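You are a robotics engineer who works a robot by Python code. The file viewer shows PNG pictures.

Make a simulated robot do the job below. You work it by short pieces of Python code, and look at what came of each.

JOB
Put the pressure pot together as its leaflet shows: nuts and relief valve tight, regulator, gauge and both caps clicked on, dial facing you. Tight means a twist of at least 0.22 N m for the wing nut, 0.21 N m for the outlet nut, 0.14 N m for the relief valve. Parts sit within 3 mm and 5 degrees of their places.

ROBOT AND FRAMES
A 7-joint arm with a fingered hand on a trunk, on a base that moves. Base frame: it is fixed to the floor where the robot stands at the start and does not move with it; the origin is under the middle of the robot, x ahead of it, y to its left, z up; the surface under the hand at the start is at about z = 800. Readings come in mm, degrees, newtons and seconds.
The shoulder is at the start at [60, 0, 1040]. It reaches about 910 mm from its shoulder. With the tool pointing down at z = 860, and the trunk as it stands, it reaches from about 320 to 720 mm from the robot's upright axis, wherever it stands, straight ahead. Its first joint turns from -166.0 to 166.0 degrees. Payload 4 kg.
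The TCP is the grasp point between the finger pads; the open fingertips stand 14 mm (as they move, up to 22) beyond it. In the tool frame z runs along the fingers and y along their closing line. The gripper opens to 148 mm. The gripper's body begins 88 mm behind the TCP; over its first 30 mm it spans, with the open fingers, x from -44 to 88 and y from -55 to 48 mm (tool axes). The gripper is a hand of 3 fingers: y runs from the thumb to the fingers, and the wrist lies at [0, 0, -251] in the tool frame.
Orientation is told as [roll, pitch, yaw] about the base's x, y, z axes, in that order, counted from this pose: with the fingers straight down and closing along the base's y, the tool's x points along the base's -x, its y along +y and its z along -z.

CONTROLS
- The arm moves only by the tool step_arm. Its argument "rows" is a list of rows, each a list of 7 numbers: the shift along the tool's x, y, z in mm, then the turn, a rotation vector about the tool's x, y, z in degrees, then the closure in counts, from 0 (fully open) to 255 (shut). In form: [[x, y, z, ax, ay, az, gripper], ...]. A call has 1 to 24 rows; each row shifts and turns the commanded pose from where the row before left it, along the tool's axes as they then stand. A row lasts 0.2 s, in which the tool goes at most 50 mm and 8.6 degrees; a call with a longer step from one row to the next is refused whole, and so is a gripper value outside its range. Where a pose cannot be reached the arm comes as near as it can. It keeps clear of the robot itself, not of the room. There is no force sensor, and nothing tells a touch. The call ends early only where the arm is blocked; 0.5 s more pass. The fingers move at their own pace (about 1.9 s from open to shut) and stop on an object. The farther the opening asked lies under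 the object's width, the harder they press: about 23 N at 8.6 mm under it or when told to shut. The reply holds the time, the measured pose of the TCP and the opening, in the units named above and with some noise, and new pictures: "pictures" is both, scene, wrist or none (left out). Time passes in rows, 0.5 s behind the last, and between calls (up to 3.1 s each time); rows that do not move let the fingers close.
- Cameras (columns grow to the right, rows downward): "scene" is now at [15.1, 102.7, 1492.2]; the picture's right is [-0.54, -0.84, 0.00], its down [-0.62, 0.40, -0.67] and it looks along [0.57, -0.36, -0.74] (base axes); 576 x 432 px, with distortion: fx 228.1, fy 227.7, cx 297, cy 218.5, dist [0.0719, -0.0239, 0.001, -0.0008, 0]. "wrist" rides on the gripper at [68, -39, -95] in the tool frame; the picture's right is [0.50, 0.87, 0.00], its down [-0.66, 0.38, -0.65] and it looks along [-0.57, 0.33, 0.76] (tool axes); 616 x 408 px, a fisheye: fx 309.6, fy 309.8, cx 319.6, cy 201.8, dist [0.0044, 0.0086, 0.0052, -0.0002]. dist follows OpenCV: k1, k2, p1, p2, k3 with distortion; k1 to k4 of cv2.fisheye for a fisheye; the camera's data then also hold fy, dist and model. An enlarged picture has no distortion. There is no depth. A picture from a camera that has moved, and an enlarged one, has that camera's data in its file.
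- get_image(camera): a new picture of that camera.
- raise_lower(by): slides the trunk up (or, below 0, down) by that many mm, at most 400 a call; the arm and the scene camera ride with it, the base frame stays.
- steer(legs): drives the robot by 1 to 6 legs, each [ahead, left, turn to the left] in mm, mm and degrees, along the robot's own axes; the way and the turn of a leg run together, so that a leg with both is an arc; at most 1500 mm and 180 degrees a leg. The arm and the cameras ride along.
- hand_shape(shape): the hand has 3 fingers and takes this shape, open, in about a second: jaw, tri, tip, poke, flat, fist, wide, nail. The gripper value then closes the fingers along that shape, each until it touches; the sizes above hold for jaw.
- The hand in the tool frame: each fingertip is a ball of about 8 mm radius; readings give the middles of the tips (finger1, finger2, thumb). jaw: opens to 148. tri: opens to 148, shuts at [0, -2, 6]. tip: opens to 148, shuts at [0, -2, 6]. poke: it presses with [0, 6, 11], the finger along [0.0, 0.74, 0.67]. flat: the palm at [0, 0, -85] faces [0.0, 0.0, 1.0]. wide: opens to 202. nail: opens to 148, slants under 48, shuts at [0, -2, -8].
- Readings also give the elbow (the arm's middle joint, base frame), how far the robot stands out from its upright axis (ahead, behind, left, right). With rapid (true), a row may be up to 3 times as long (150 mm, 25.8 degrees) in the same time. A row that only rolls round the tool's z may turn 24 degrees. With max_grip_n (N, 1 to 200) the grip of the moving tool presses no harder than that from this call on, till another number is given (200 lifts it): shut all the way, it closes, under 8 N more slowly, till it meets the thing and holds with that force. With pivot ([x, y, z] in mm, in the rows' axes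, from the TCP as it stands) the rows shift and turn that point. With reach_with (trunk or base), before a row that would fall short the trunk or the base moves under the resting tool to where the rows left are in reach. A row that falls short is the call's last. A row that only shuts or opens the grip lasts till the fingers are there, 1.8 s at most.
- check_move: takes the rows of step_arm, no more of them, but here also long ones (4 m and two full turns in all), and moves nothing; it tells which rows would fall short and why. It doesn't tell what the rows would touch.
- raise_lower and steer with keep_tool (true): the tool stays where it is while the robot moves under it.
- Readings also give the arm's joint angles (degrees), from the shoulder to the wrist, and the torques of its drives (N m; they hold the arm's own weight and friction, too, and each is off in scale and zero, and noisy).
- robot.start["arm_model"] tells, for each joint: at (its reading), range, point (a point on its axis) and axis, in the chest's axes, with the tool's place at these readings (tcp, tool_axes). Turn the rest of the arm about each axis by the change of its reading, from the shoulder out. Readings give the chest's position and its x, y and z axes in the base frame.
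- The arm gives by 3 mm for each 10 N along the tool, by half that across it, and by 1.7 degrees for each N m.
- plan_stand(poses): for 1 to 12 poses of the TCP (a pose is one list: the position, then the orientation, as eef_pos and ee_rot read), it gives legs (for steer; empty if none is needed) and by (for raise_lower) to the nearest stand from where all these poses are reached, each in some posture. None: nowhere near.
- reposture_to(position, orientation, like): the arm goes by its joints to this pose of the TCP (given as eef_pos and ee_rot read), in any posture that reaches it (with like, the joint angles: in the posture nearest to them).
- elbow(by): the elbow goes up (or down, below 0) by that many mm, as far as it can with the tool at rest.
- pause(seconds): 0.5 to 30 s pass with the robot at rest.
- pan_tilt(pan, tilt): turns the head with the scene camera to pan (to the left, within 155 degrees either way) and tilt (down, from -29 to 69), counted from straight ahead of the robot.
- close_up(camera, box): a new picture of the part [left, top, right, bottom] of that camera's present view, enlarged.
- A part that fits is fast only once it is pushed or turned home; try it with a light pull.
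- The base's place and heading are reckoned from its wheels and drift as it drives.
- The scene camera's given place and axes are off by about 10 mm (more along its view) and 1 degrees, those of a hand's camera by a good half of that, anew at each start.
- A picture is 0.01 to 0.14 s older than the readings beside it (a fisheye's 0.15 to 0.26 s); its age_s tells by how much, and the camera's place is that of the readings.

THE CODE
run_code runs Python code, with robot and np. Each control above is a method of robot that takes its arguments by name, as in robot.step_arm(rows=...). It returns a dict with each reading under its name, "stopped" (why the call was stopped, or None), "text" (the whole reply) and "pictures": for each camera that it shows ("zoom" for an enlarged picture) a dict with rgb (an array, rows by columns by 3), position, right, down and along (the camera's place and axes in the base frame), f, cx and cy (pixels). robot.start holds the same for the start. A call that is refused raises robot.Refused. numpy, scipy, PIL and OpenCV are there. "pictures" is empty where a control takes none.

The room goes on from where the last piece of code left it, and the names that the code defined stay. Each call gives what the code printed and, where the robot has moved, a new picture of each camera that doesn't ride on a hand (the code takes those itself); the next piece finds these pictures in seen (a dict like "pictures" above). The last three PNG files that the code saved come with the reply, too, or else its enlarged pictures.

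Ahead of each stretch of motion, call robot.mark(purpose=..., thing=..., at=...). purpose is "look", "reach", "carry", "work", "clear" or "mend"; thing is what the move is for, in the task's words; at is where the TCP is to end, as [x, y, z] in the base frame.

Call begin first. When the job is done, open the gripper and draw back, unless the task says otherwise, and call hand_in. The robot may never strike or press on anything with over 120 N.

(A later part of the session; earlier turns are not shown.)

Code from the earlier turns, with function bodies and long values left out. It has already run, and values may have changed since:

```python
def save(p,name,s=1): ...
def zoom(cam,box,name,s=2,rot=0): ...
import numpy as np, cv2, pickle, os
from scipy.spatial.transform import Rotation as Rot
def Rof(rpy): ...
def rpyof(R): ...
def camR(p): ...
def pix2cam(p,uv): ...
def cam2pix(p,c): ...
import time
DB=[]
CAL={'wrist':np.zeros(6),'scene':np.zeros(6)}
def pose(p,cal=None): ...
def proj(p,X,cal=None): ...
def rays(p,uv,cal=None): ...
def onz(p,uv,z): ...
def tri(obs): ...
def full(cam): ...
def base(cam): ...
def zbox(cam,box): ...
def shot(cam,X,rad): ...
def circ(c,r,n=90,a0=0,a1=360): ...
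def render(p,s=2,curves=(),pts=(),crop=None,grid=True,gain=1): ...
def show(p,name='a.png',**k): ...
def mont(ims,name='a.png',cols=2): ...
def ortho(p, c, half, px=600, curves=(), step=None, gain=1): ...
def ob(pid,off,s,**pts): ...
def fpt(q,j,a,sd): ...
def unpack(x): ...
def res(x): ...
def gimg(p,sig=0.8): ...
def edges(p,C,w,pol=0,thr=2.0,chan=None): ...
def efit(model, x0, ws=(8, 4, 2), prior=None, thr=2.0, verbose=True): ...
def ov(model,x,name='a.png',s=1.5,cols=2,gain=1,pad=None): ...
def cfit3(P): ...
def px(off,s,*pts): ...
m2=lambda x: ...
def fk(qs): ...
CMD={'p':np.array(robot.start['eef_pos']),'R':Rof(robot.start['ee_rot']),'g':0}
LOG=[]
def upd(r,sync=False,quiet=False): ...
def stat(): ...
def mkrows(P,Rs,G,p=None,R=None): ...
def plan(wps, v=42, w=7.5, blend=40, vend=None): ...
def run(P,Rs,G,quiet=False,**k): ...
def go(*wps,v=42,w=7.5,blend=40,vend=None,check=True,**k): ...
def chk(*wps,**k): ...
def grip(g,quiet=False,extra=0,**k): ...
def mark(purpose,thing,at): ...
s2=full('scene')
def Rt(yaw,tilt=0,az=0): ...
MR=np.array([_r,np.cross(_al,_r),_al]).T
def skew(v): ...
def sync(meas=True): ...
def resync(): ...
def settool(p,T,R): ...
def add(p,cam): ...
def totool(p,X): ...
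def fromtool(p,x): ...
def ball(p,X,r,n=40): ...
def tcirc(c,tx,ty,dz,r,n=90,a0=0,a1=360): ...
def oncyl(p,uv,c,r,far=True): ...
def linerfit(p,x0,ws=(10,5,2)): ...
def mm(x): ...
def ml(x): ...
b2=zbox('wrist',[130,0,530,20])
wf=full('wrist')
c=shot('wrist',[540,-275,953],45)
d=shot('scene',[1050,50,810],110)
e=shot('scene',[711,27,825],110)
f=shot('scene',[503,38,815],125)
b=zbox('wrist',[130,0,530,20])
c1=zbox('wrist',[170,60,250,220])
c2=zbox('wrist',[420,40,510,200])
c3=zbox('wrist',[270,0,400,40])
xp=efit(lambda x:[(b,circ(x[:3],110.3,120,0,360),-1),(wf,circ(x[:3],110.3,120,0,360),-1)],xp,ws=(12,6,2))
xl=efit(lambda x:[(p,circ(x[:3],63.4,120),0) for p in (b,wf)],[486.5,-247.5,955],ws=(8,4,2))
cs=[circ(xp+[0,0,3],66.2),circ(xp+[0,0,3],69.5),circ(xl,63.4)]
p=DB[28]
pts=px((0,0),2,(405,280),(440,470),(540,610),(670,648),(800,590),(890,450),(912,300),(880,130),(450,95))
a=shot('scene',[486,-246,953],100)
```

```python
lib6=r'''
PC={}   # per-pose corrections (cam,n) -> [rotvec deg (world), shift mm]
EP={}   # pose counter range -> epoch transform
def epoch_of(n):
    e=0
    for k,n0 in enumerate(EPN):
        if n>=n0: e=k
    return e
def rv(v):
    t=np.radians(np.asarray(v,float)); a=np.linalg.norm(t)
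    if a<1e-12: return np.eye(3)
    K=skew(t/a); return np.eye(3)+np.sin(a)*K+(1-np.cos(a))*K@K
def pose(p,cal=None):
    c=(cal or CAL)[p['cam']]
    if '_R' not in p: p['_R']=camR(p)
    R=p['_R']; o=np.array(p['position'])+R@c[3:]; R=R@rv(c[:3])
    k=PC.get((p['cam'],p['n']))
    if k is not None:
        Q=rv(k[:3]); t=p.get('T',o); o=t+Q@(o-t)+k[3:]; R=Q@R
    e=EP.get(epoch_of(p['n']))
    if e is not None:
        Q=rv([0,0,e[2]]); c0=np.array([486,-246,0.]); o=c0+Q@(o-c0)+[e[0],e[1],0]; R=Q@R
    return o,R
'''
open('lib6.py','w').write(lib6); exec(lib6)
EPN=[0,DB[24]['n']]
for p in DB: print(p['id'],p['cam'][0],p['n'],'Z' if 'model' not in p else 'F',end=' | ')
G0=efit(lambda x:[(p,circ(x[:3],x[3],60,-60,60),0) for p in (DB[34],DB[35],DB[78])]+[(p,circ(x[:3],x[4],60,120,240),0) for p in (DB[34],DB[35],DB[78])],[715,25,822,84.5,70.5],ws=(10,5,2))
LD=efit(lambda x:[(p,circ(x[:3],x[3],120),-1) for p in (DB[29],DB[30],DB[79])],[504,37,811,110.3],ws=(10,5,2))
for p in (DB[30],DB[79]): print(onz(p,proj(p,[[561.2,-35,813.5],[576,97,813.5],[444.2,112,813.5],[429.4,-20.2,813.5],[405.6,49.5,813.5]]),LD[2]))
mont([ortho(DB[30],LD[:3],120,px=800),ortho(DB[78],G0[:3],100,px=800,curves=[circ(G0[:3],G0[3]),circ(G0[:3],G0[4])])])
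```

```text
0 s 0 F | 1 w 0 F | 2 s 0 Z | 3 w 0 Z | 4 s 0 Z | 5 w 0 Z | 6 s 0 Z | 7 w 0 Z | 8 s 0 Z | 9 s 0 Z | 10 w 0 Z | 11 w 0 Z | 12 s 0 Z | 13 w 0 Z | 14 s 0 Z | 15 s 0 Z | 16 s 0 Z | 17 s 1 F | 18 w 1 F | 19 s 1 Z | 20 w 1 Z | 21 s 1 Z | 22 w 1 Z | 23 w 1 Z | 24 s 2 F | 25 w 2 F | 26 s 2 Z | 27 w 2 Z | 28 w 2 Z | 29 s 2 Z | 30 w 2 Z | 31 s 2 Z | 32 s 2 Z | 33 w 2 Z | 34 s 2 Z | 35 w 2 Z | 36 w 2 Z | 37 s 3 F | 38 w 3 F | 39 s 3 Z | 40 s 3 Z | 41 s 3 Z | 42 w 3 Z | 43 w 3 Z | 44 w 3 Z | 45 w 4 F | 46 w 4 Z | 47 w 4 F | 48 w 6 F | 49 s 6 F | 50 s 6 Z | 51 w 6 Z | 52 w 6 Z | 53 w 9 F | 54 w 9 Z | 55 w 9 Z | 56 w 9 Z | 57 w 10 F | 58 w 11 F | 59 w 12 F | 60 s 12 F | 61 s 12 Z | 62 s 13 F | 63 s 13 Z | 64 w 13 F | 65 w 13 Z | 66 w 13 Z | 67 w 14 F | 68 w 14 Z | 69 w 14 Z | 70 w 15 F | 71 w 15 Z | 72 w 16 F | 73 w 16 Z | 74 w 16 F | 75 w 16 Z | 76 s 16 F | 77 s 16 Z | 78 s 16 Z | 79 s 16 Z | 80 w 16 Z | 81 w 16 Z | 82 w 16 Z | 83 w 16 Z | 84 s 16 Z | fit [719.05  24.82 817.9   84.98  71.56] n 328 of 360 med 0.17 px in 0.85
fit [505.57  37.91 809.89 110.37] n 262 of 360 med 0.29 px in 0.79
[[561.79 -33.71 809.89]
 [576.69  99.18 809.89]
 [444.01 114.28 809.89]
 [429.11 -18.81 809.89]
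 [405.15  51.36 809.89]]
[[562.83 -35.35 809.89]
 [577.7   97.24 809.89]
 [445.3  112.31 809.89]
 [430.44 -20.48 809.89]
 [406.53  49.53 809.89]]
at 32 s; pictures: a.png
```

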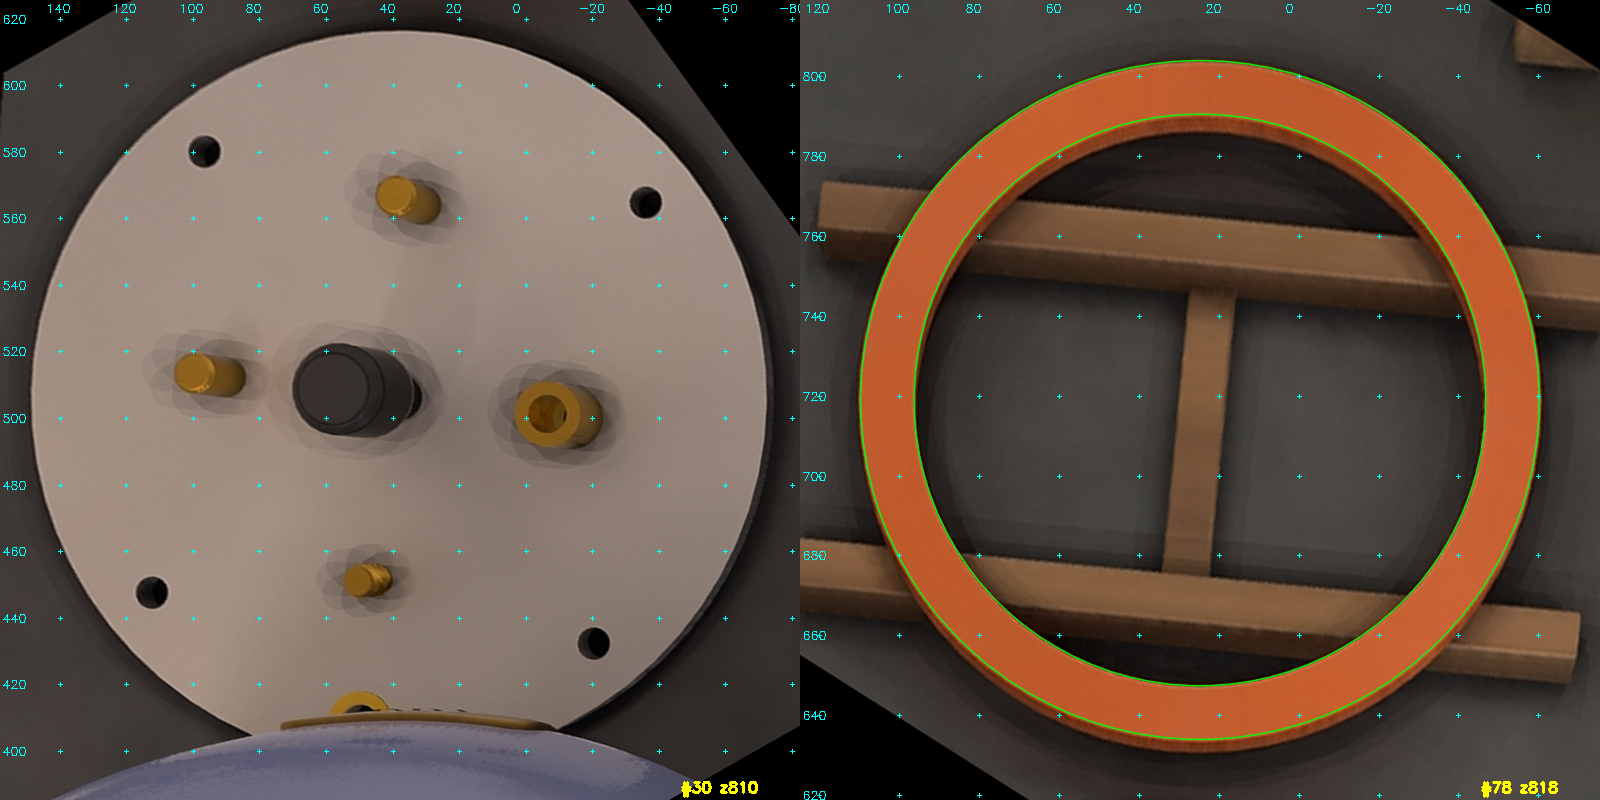

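```python
lib7=r'''
from scipy.optimize import least_squares
def BA(V,model,prior,free,ws=(4,2),verbose=True,wt=None):
    keys=list(free); sz=[np.size(V[k]) for k in keys]; ix=np.r_[0,np.cumsum(sz)]
    def put(x):
        for k,a,b in zip(keys,ix[:-1],ix[1:]): V[k]=x[a:b].copy()
        for k,v in V.items():
            if k in('wrist','scene'): CAL[k]=v
            elif isinstance(k,tuple) and k[0]=='ep': EP[k[1]]=v
            elif isinstance(k,tuple): PC[k]=v
    x=np.concatenate([np.ravel(V[k]).astype(float) for k in keys]); put(x)
    for w in ws:
        E=[edges(m[0],m[1],w,m[2],2.0,*m[3:]) for m in model(V)]
        def eres():
            return np.concatenate([np.sum((proj(m[0],m[1])-e)*n,1)[ok] for m,(e,n,ok) in zip(model(V),E)])
        for it in range(3):
            put(x); r0=eres(); W=1/np.sqrt(1+(r0/(w/4+.1))**2)**2/(wt or 1.0)
            def f(x): put(x); return np.r_[eres()*W,prior(V)]
            f0=f(x); J=np.array([(f(x+1e-3*e)-f0)/1e-3 for e in np.eye(len(x))]).T
            H=J.T@J+1e-6*np.eye(len(x)); x=x-np.linalg.solve(H,J.T@f0)
        put(x)
    r=eres(); sd=np.sqrt(np.diag(np.linalg.inv(H)))
    if verbose:
        print('n',len(r),'med %.2f'%np.median(np.abs(r)),'prior chi2 %.1f / %d'%(np.sum(prior(V)**2),len(prior(V))))
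        for k,a,b in zip(keys,ix[:-1],ix[1:]): print(k,V[k],'+-',sd[a:b] if not isinstance(k,tuple) else '')
    return V
'''
open('lib7.py','w').write(lib7); exec(lib7)
def faraz(p,c): o,_=pose(p); return np.degrees(np.arctan2(c[1]-o[1],c[0]-o[0]))
V={'wrist':CAL['wrist'].copy(),'scene':CAL['scene'].copy(),('ep',0):np.zeros(3),
 'pot':np.array([486,-246,952,110.3,3.5,66.1]),'lid':np.array([505.6,37.9,810,110.3,-6.5,94,4.8]),'gas':np.array([719,25,818,85,71.6]),'lin':np.array([901,27,945,65,1.5]),'lin2':np.array([894.5,90]),'inh':np.array([-2.3,-.7,-13.1,0,0])}
potp=[4,5,21,22,27,28,31,41,65,68,71,80,74,84]; lidp=[2,3,19,20,29,30,79,65,68]; gasp=[12,13,34,35,43,78]; linp=[7,14,32,33,42,45,46]; lin2p=[53,57]
AZ={}
def az(i,c):
    k=(i,int(c[0]/100))
    if k not in AZ: AZ[k]=faraz(DB[i],c)
    return AZ[k]
def model(V):
    M=[]; P=V['pot']; L=V['lid']; G=V['gas']; N=V['lin']
    for i in potp:
        M.append((DB[i],circ(P[:3],P[3],90),-1))
        if i<42: M.append((DB[i],circ([P[0],P[1],P[2]+P[4]],P[5],70),1))
    for i in lidp:
        M.append((DB[i],circ(L[:3],L[3],90),-1))
        for k in range(4):
            a=np.radians(L[4]+45+90*k); M.append((DB[i],circ([L[0]+L[5]*np.cos(a),L[1]+L[5]*np.sin(a),L[2]],L[6],14),1))
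    for i in gasp:
        a=az(i,G); M.append((DB[i],circ(G[:3],G[3],40,a-80,a+80),0)); M.append((DB[i],circ(G[:3],G[4],40,a+100,a+260),0))
    for ids,c in ((linp,N[:3]),(lin2p,np.r_[V['lin2'],N[2]])):
        for i in ids:
            a=az(i,c); M.append((DB[i],circ(c,N[3],40,a-80,a+80),-1)); M.append((DB[i],circ(c,N[3]-N[4],40,a+100,a+260),1))
    return M
used=sorted({(DB[i]['cam'],DB[i]['n']) for i in potp+lidp+gasp+linp+lin2p})
for k in used: V[k]=np.zeros(6)
def prior(V):
    r=[V['wrist']/np.array([.6,.6,.6,6,6,6]),V['scene']/np.array([.8,.8,.8,7,7,12]),V[('ep',0)]/np.array([3,3,.3])]
    for k in used:
        r.append(V[k]/(np.array([.02,.02,.03,.5,.5,.5]) if k[0]=='scene' else np.array([.12,.12,.12,1,1,1]) if k[1]<5 else np.array([.1,.1,.1,.7,.7,.7])))
    return np.concatenate(r)
t=time.time(); V=BA(V,model,prior,[k for k in V if k!='inh'],ws=(6,3,2),wt=.7); print(time.time()-t)
```

```text
n 3376 med 0.11 prior chi2 56.8 / 111
wrist [-0.38 -0.21 -0.13 -6.09  0.39  3.94] +- [0.05 0.09 0.09 0.74 3.26 3.82]
scene [  0.29   0.41  -0.68   7.16   1.09 -16.66] +- [0.02 0.08 0.08 1.07 3.25 3.93]
('ep', 0) [ 0.16 -1.18 -0.21] +- 
pot [ 485.49 -244.79  954.77  110.08    3.01   65.95] +- [0.73 0.74 4.99 0.17 0.07 0.1 ]
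lid [505.24  37.9  812.44 110.19  -6.54  94.22   4.78] +- [0.83 0.81 5.01 0.16 0.11 0.14 0.02]
gas [717.92  25.45 821.51  85.16  71.23] +- [0.87 0.87 5.01 0.14 0.11]
lin [900.26  28.98 947.79  64.54   1.52] +- [0.98 1.05 4.99 0.11 0.08]
lin2 [895.15  93.12] +- [0.88 0.88]
('scene', 0) [ 0.    0.    0.01 -0.29  0.05  0.  ] +- 
('scene', 1) [-0.   -0.   -0.   -0.1   0.03 -0.02] +- 
('scene', 2) [ 0.   -0.   -0.    0.22 -0.11  0.  ] +- 
('scene', 3) [ 0.    0.   -0.   -0.04  0.03 -0.07] +- 
('scene', 16) [-0.   -0.    0.    0.17 -0.02  0.11] +- 
('wrist', 0) [ 0.    0.   -0.21  1.39 -0.38 -2.48] +- 
('wrist', 1) [-0.06 -0.    0.02  0.19 -0.07 -0.54] +- 
('wrist', 2) [-0.08 -0.07 -0.16 -1.3   0.32  0.56] +- 
('wrist', 3) [-0.33  0.11  0.18  0.79 -1.23 -1.  ] +- 
('wrist', 4) [ 0.06 -0.03  0.03  0.26  1.28 -0.9 ] +- 
('wrist', 9) [ 0.02 -0.04 -0.   -0.4   0.21  0.02] +- 
('wrist', 10) [-0.01  0.   -0.    0.4  -0.21  1.56] +- 
('wrist', 13) [ 0.2  -0.01  0.06 -0.01  0.59  0.47] +- 
('wrist', 14) [ 0.08  0.01  0.04 -0.11  0.16  0.69] +- 
('wrist', 15) [-0.    0.    0.   -0.06 -0.05  0.01] +- 
('wrist', 16) [-0.02 -0.07 -0.   -0.39 -0.63 -0.65] +- 
28.600645542144775
at 32 s; pictures: none, as the robot has not moved
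```

```python
ims=[]
for i in (0,17,24):
    p=DB[i]; R=Rof(p['rot']); Wc=p['eef']-R[:,2]*250.7; ax=R[:,1]
    e=EP.get(epoch_of(p['n']))
    if e is not None: c0=np.array([486,-246,0.]); Wc=c0+rv([0,0,e[2]])@(Wc-c0)+[e[0],e[1],0]
    def ring(w,r,dz): 
        a=np.linspace(0,2*np.pi,50)[:,None]; return Wc+ax*w+[0,0,dz]+r*(np.cos(a)*R[:,0]+np.sin(a)*R[:,2])
    ims.append(render(p,s=12,crop=[262,45,305,92],curves=[np.array([Wc+ax*w for w in np.linspace(0,60,7)]),ring(40,20,0)],gain=1.3))
mont(ims,'a.png',3)
```

```text
at 32 s; pictures: a.png
```

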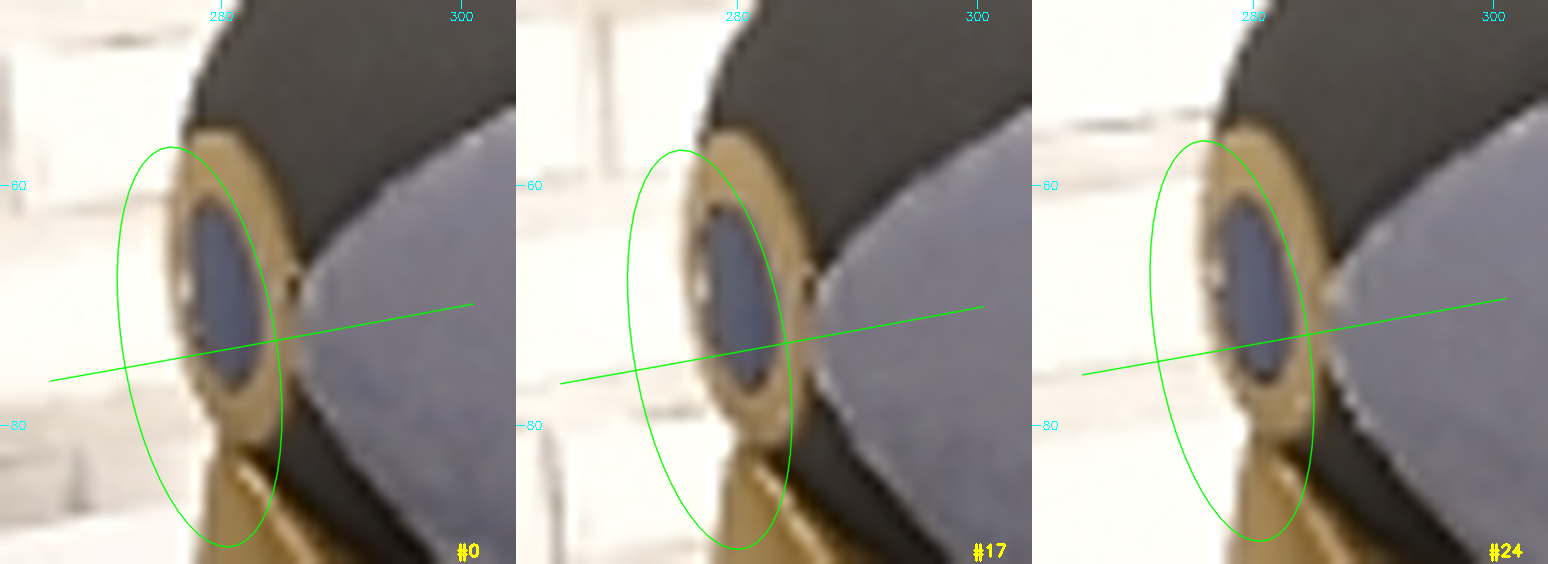

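```python
dz=5.1
V['wrist'][3:]+=MR.T@np.array([0,0,dz]); V['scene'][3:]+=camR(s2).T@np.array([0,0,-dz]); CAL['wrist']=V['wrist']; CAL['scene']=V['scene']
for k in ('pot','lid','gas','lin'): V[k][2]-=dz
print(CAL)
_plan=plan
def plan(wps,v=42,w=7.5,blend=40,vend=None):
    P,Rs,G=_plan(wps,v,w,blend,vend); return np.r_[P,P[-1:]],np.r_[Rs,Rs[-1:]],np.r_[G,G[-1:]]
mark('reach','gasket',[718,25,815])
wps=((CMD['p']+[0,0,65],None,30),([600,-100,1030],Rt(-66),0),([680,20,930],None,0))
chk(*wps); go(*wps,max_grip_n=10); sync()
r=robot.hand_shape(shape='wide'); CMD['g']=0; upd(r); sync()
a=shot('scene',[486,-246,953],90); wf=full('wrist'); show(a,'a.png',s=2); show(wf,'b.png',s=2)
```

```text
{'wrist': array([-0.38, -0.21, -0.13, -6.09, -2.94,  7.79]), 'scene': array([  0.29,   0.41,  -0.68,   7.16,   4.52, -12.89])}
13 rows: every row is in reach
fingertips at the last pose, as now bent (base frame): [[687.0, 89.0, 923.0], [737.0, -21.0, 923.0], [616.0, -9.0, 924.0]]
t 35.0 pos [680.9, 18.4, 930.1] rot [-0.2, -0.2, -66.1] err [ 0.9 -1.6  0.1] [-0.26  0.1  -0.1 ] gap 147.6 g 0 
  q [-147.1, -50.0, -121.1, 110.4, -55.0, 53.7, 30.0] tq [0.38, 14.29, 5.23, -3.59, -0.1, -0.01, 0.03] 
  tips [[72.8, 41.2, 5.6], [-71.4, 40.5, 6.4], [-0.7, -82.2, 6.4]] chest [192.6, -60.6, 1152.5] 
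t 35.9 pos [680.9, 18.2, 930.3] rot [-0.1, -0.2, -66.1] err [ 0.65 -1.36  0.37] [-0.18 -0.   -0.08] gap 199.9 g 0 
  q [-147.0, -50.0, -121.1, 110.5, -55.0, 53.6, 30.0] tq [0.13, 13.78, 5.0, -3.85, -0.03, 0.05, -0.01] 
  tips [[95.2, 54.8, -11.5], [-94.5, 55.2, -11.9], [-0.2, -107.7, -13.1]] chest [192.6, -60.6, 1152.5]
at 36 s; pictures: scene, a.png, b.png
```

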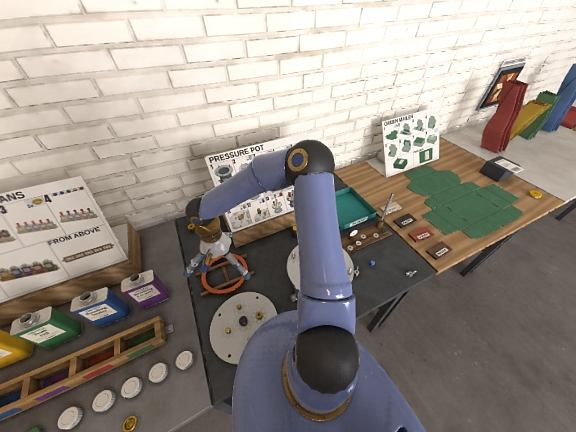

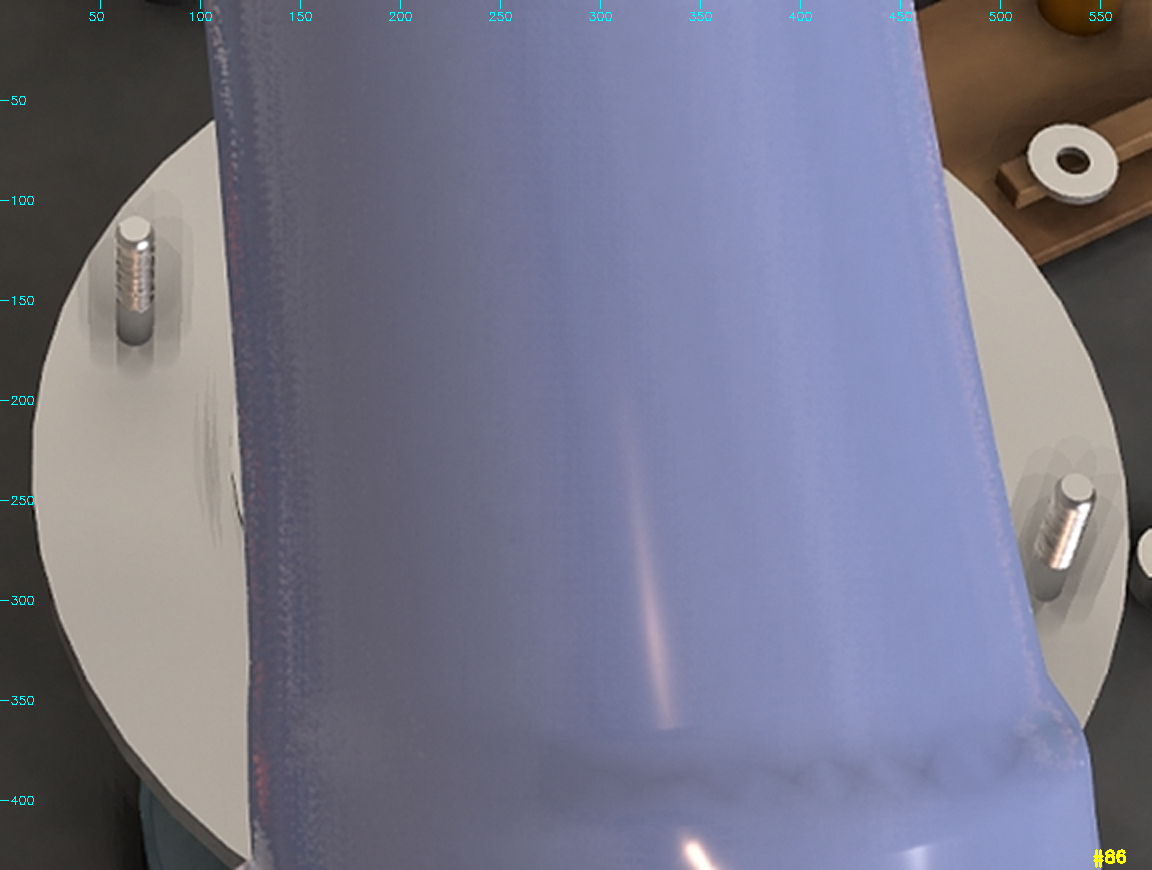

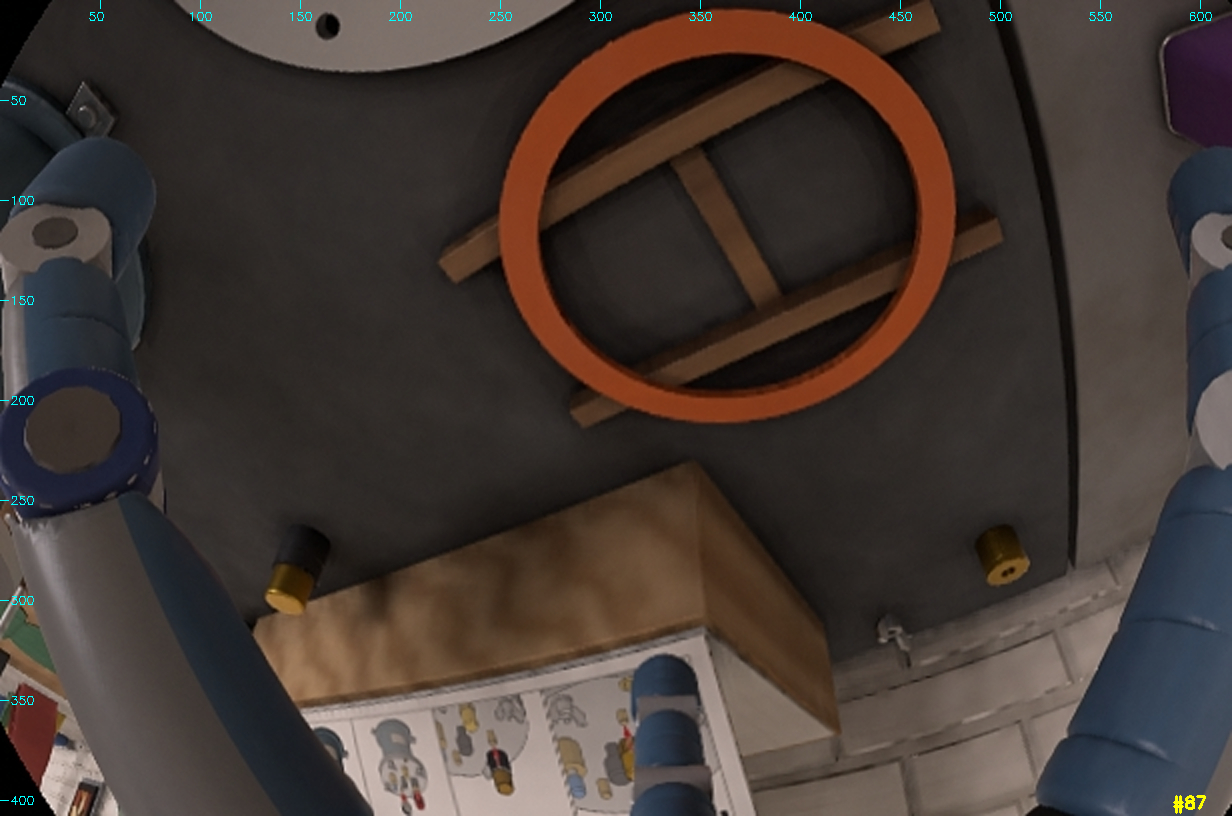

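```python
def gasm(ps):
    def m(x):
        M=[]
        for p in ps:
            a=faraz(p,x); M+=[(p,circ(x[:3],85.16,70,a-130,a+130),0),(p,circ(x[:3],71.23,50,a+100,a+260),0)]
        return M
    return m
G1=efit(gasm([wf]),V['gas'][:3],ws=(6,3,2))
go(([G1[0],G1[1],860],None,23),v=30); sync()
wg=full('wrist'); G2=efit(gasm([wg]),G1,ws=(6,3,2)); print(totool(wg,G2))
show(wg,'a.png',s=2,curves=[ball(wg,fromtool(wg,t),8) for t in wg['tips']]+[circ(G2,85.16)],gain=1.3)
a=shot('scene',CMD['p'],130); show(a,'b.png',s=2,gain=1.3)
```

```text
fit [717.25  26.34 816.83] n 120 of 120 med 0.17 px in 1.00
t 37.3 pos [718.9, 26.8, 859.0] rot [-0.2, -0.1, -66.1] err [ 1.65  0.46 -1.  ] [-0.11  0.13 -0.07] gap 184.8 g 23 
  q [-151.2, -64.4, -123.0, 101.1, -66.6, 55.8, 33.2] tq [0.31, 16.57, 5.83, -2.73, -0.08, -0.01, 0.02] 
  tips [[87.4, 50.1, -5.6], [-86.5, 50.1, -5.9], [0.2, -100.1, -5.1]] chest [192.8, -60.5, 1152.2] 
fit [720.18  25.95 813.92] n 109 of 120 med 0.14 px in 0.94
[-1.43  2.3  45.89]
at 37 s; pictures: scene, a.png, b.png
```

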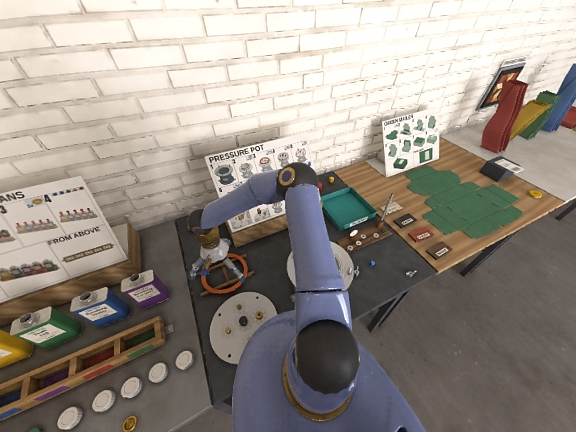

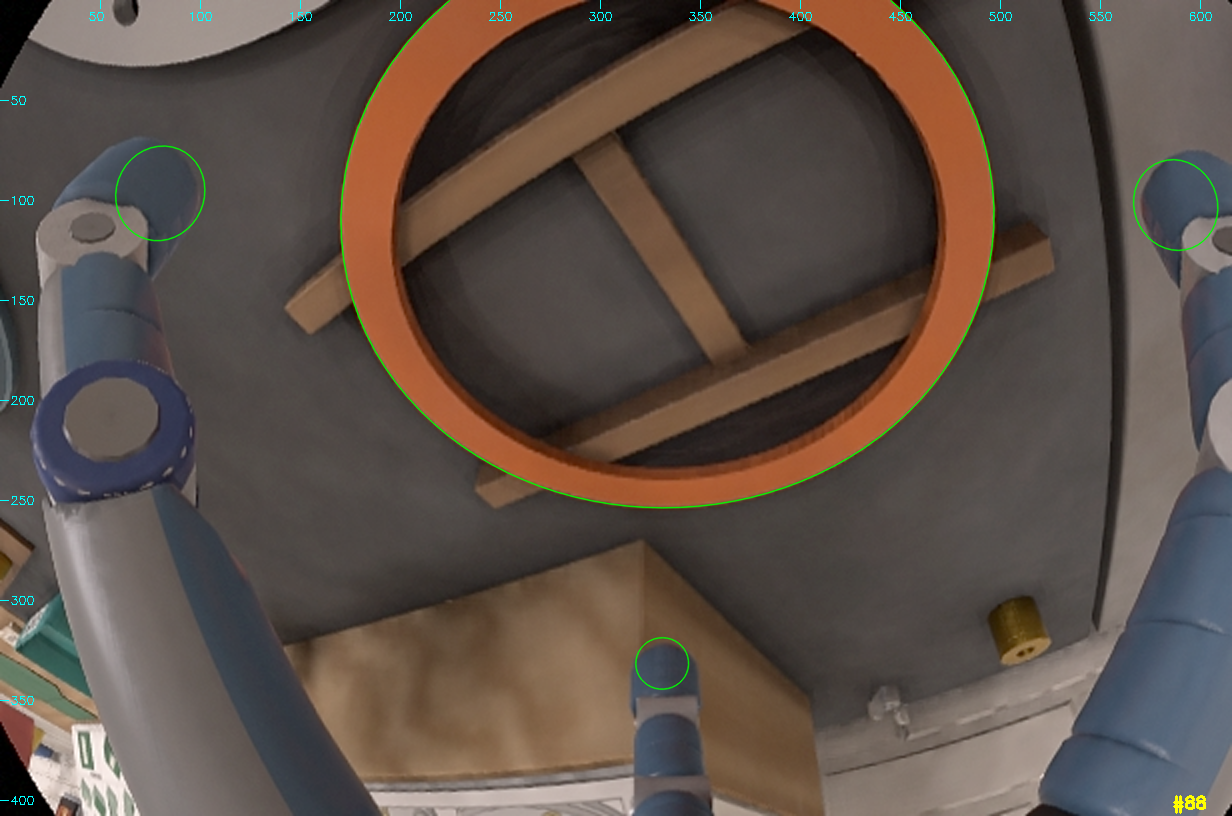

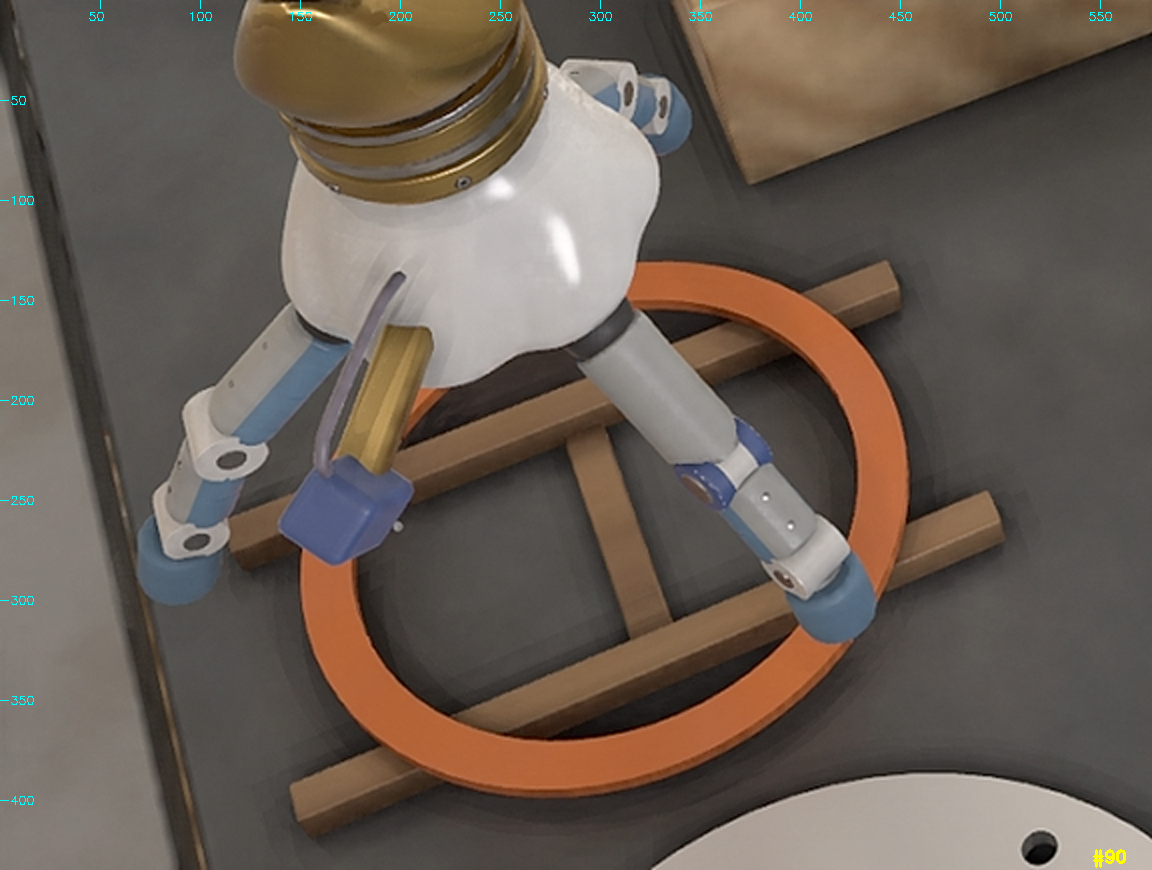

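```python
z=zbox('wrist',[140,0,530,260]); G3=efit(gasm([z]),G2,ws=(8,4,2)); print(totool(z,G3))
G4=efit(gasm([a]),V['gas'][:3],ws=(6,3,2))
print(z['rep'][0]-z['position'], wf['rep'][0]-wf['position'], np.degrees(Rot.from_matrix(z['rep'][1]@camR(z).T).as_rotvec()), z['age_s'])
m=lambda x:[(z,tcirc(x[:3],x[3],x[4],0,85.16,90),0),(z,tcirc(x[:3],x[3],x[4],0,71.23,50,60,230),0)]
efit(m,np.r_[G3,0,0],ws=(4,2))
m=lambda x:[(wf,tcirc(x[:3],x[3],x[4],0,85.16,90),0),(wf,tcirc(x[:3],x[3],x[4],0,71.23,50,60,230),0)]
efit(m,np.r_[G1,0,0],ws=(4,2))
for L in LOG[-4:]:
    p_,R_=fk(L['joint angles']); print(L['eef_pos'],p_+L['chest position'],rpyof(R_),L['ee_rot'])
show(a,'a.png',s=2,curves=[ball(a,CMD['p']+CMD['R']@t,8) for t in a['tips']]+[circ(G4,85.16)])
```

```text
fit [720.39  26.04 814.05] n 118 of 120 med 0.15 px in 0.96
[-1.43  2.52 45.76]
fit [718.    25.37 816.31] n 101 of 120 med 0.11 px in 0.88
[1.04 0.06 1.03] [ 0.69 -0.9   0.07] [-0.19 -0.02 -0.05] 0.215
fit [720.33  25.93 814.05   0.18  -0.06] n 137 of 140 med 0.09 px in 0.98
fit [717.14  26.32 817.17   0.15   0.27] n 140 of 140 med 0.13 px in 1.00
[485.4, -245.1, 975.6] [ 485.81 -243.98  974.64] [  2.45  -0.56 -65.69] [2.3, -0.6, -65.8]
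[680.9, 18.4, 930.1] [681.1   20.47 928.49] [ -0.05  -0.32 -65.86] [-0.2, -0.2, -66.1]
[680.9, 18.2, 930.3] [680.72  20.15 928.19] [ -0.04  -0.26 -65.9 ] [-0.1, -0.2, -66.1]
[718.9, 26.8, 859.0] [718.09  28.07 858.47] [ -0.11  -0.21 -65.9 ] [-0.2, -0.1, -66.1]
at 37 s; pictures: a.png
```

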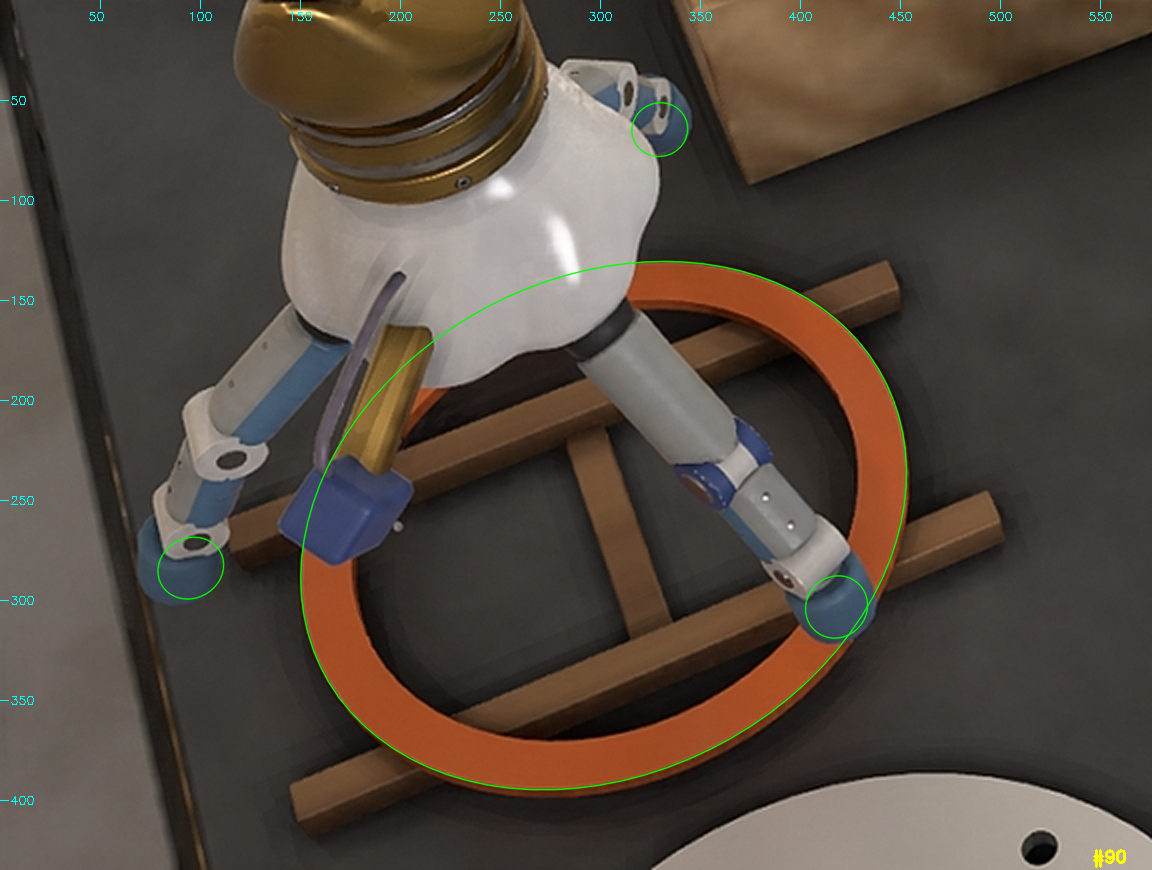

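```python
upd(robot.pause(seconds=0.5))
z=zbox('wrist',[140,0,530,260]); G3=efit(gasm([z]),G2,ws=(8,4,2)); print(totool(z,G3), z['rep'][0]-z['position'])
```

```text
t 37.8 pos [718.4, 26.7, 859.3] rot [-0.1, -0.2, -66.1] err [ 0.88  0.32 -0.51] [-0.15 -0.01 -0.06] gap 184.5 g 23 
  q [-151.1, -64.3, -123.0, 101.3, -66.7, 55.7, 33.4] tq [0.14, 16.51, 5.96, -2.68, -0.01, 0.04, -0.01] 
  tips [[86.2, 50.0, -5.2], [-86.5, 50.1, -5.9], [0.2, -100.1, -5.1]] chest [192.6, -60.6, 1152.2] 
fit [717.68  25.43 817.07] n 118 of 120 med 0.20 px in 0.95
[-0.88 -0.2  42.74] [-0.06  0.96  0.73]
at 38 s; pictures: scene, 196_zoom.png
```

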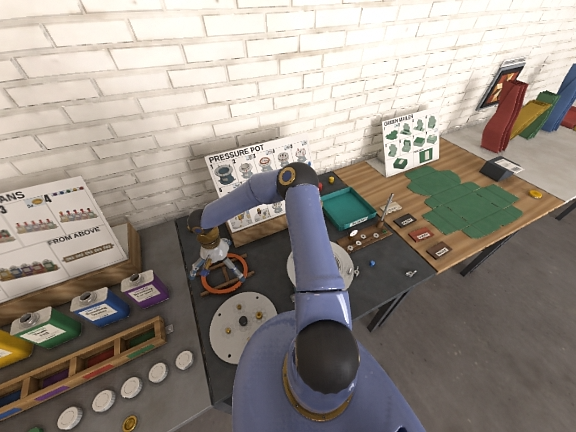

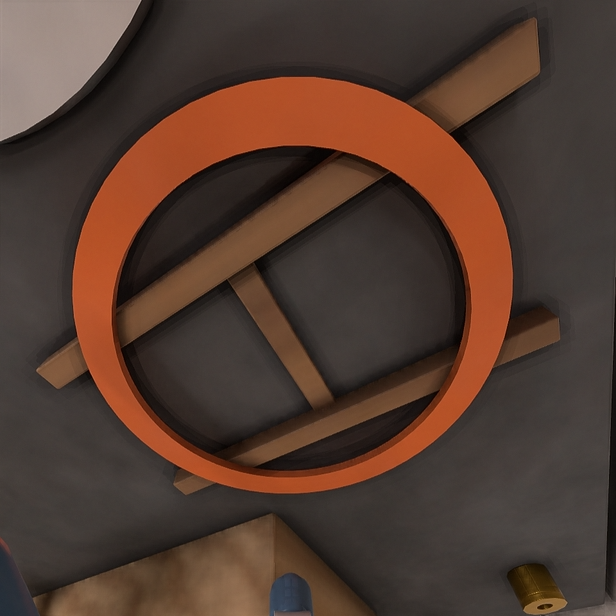

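```python
def settle(): upd(robot.pause(seconds=0.5),quiet=True)
plan=_plan
go(([717.8,25.5,814.3],None),v=20,vend=3); sync()
grip(48,extra=1)
go((CMD['p']+[0,0,25],None),v=12); settle(); sync(); stat()
z=zbox('wrist',[90,0,580,300])
gm=lambda p:(lambda x:[(p,tcirc(x[:3],x[3],x[4],0,85.16,90),0),(p,tcirc(x[:3],x[3],x[4],0,71.23,50,60,230),0)])
GH=efit(gm(z),np.r_[CMD['p']+[0,0,2.5],0,0],ws=(10,5,2)); print(totool(z,GH[:3])); ov(gm(z),GH,'a.png',s=1.6)
```

```text
t 39.1 pos [717.6, 27.1, 814.8] rot [-0.2, -0.1, -66.1] err [-0.2  1.6  0.5] [-0.1   0.12 -0.06] gap 184.5 g 23 
  q [-153.2, -69.0, -127.0, 99.7, -71.0, 52.3, 35.3] tq [0.23, 17.16, 5.95, -2.27, -0.08, -0.03, 0.03] 
  tips [[86.2, 50.0, -5.2], [-86.5, 50.1, -5.9], [0.2, -100.1, -5.1]] chest [192.7, -60.6, 1152.2] 
t 40.6 pos [717.3, 26.9, 816.3] rot [0.2, -0.4, -66.2] err [-0.45  1.18  1.94] [-0.21 -0.38 -0.15] gap 167.1 g 48 
  q [-153.2, -68.9, -126.9, 99.8, -71.1, 52.3, 35.4] tq [0.49, 16.31, 4.8, -2.64, -0.37, 0.0, -0.05] 
  tips [[77.8, 44.8, 0.6], [-79.3, 47.0, -0.2], [-0.1, -90.7, 0.7]] chest [192.3, -60.5, 1152.2] 
t 41.8 pos [717.5, 26.5, 841.2] rot [0.1, -0.3, -66.0] err [-0.25  0.78  1.84] [-0.15 -0.25  0.05] gap 167.1 g 48 
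  q [-152.0, -66.4, -124.6, 100.7, -68.9, 54.3, 34.3] tq [0.19, 15.98, 6.09, -3.06, 0.06, 0.13, -0.05] 
  tips [[77.8, 44.8, 0.6], [-79.3, 47.0, -0.2], [-0.1, -90.7, 0.7]] chest [192.6, -60.6, 1152.2] 
t 42.3 pos [717.4, 26.4, 840.9] rot [0.1, -0.3, -66.0] err [-0.33  0.6   1.33] [-0.14 -0.22  0.04] gap 166.8 g 48 
  q [-152.0, -66.5, -124.6, 100.6, -68.8, 54.3, 34.3] tq [0.02, 16.18, 6.06, -2.79, -0.05, 0.05, -0.01] 
  tips [[77.8, 44.8, 0.6], [-80.1, 46.2, 0.3], [0.0, -90.5, 0.5]] chest [192.7, -60.6, 1152.2] 
fit [718.36  25.33 841.4    0.2    0.11] n 138 of 140 med 0.11 px in 0.98
[-0.69  0.39 -1.83]
at 42 s; pictures: scene, a.png
```

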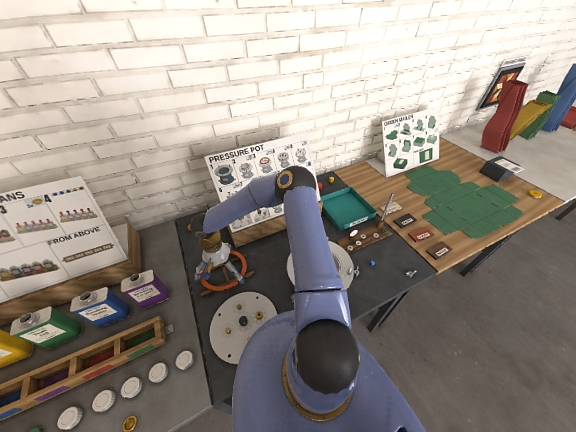

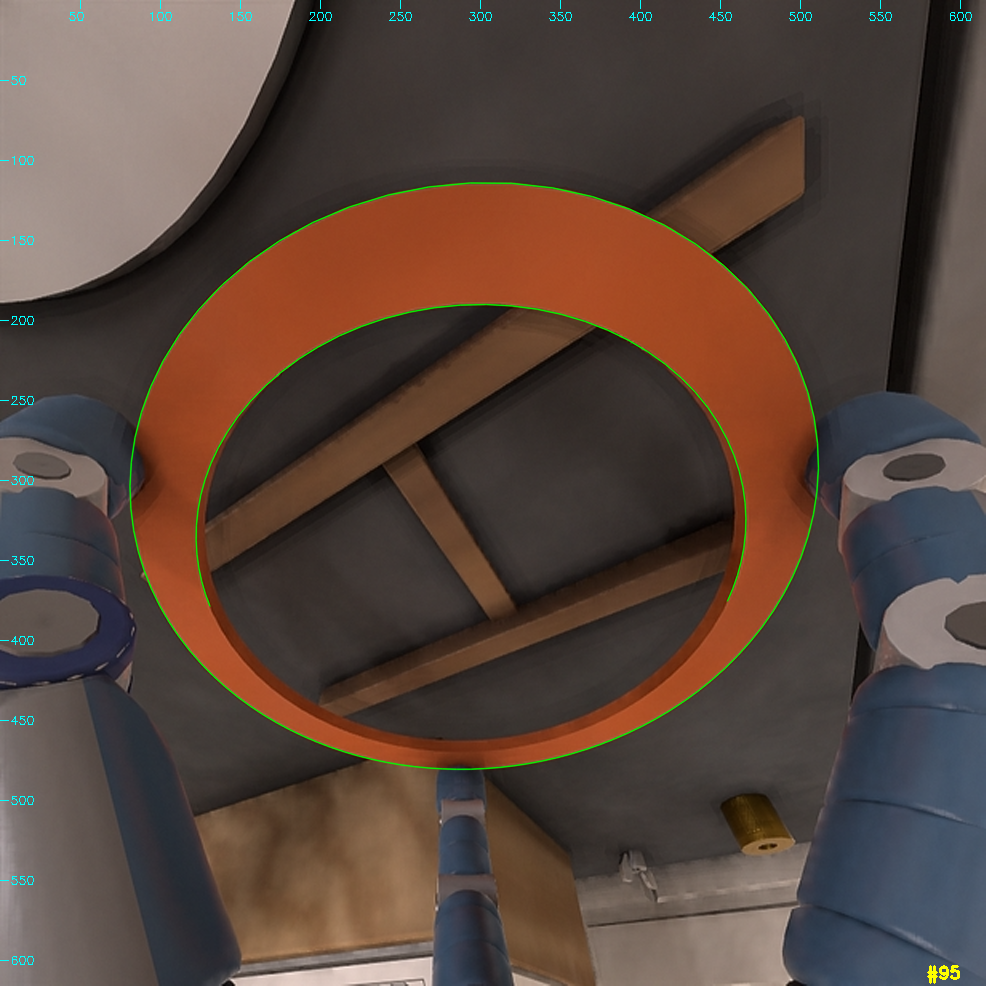

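```python
mark('carry','gasket',[485.5,-245,958])
wps=(([700,5,930],None),([640,-70,1020],None),([485,-244.5,1020],None),([485,-244.5,972],None))
chk(*wps); go(*wps,v=38,blend=45,vend=5); settle(); sync(); stat()
z=zbox('wrist',[90,0,580,300]); z2=zbox('wrist',[110,0,550,20])
def pm(ps): 
    def m(x):
        M=[]
        for p in ps: M+=[(p,circ(x[:3],110.1,120),-1)]
        return M
    return m
GH=efit(gm(z),np.r_[fromtool(z,[-.7,.4,-1.8]),0,0],ws=(10,5,2)); print(totool(z,GH[:3]))
xp=efit(pm([z,z2]),V['pot'][:3],ws=(10,5,2))
xl=efit(lambda x:[(p,circ(x[:3],63.0,60,40,260),1) for p in (z,z2)],xp+[0,0,0],ws=(15,8,4,2)); print('liner',xl)
ov(lambda x:gm(z)(GH)+pm([z,z2])(xp)+[(z2,circ(xl,63),0)],0,'a.png',s=1.5)
```

```text
14 rows: every row is in reach
fingertips at the last pose, as now bent (base frame): [[494.0, -155.0, 970.0], [559.0, -299.0, 972.0], [402.0, -281.0, 970.0]]
t 46.0 pos [485.0, -244.7, 972.3] rot [0.1, -0.2, -66.0] err [ 0.  -0.2  0.3] [-0.05 -0.18  0.04] gap 166.2 g 48 
  q [-71.5, -48.1, -93.1, 138.3, -61.2, 58.3, -3.7] tq [0.54, 9.68, 5.04, -3.31, 0.02, 0.03, 0.02] 
  tips [[77.8, 44.8, 0.6], [-79.8, 46.0, 0.0], [0.0, -90.5, 0.5]] chest [192.5, -60.7, 1152.4] 
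t 46.5 pos [485.1, -244.5, 972.5] rot [0.1, -0.3, -66.0] err [ 0.08 -0.    0.4 ] [-0.12 -0.2   0.04] gap 167.2 g 48 
  q [-71.5, -48.1, -93.0, 138.4, -61.1, 58.3, -3.7] tq [0.13, 9.35, 4.9, -3.55, 0.0, 0.07, -0.01] 
  tips [[77.8, 44.8, 0.6], [-80.2, 46.3, 0.4], [0.1, -91.1, 0.8]] chest [192.5, -60.7, 1152.4] 
fit [ 486.13 -245.21  973.4     0.22   -0.07] n 127 of 140 med 0.17 px in 0.94
[-1.1   0.73 -1.29]
fit [ 485.99 -244.21  950.59] n 115 of 240 med 0.29 px in 0.82
fit [ 482.94 -242.48  958.28] n 105 of 120 med 0.14 px in 0.97
liner [ 482.94 -242.48  958.28]
at 46 s; pictures: scene, a.png
```

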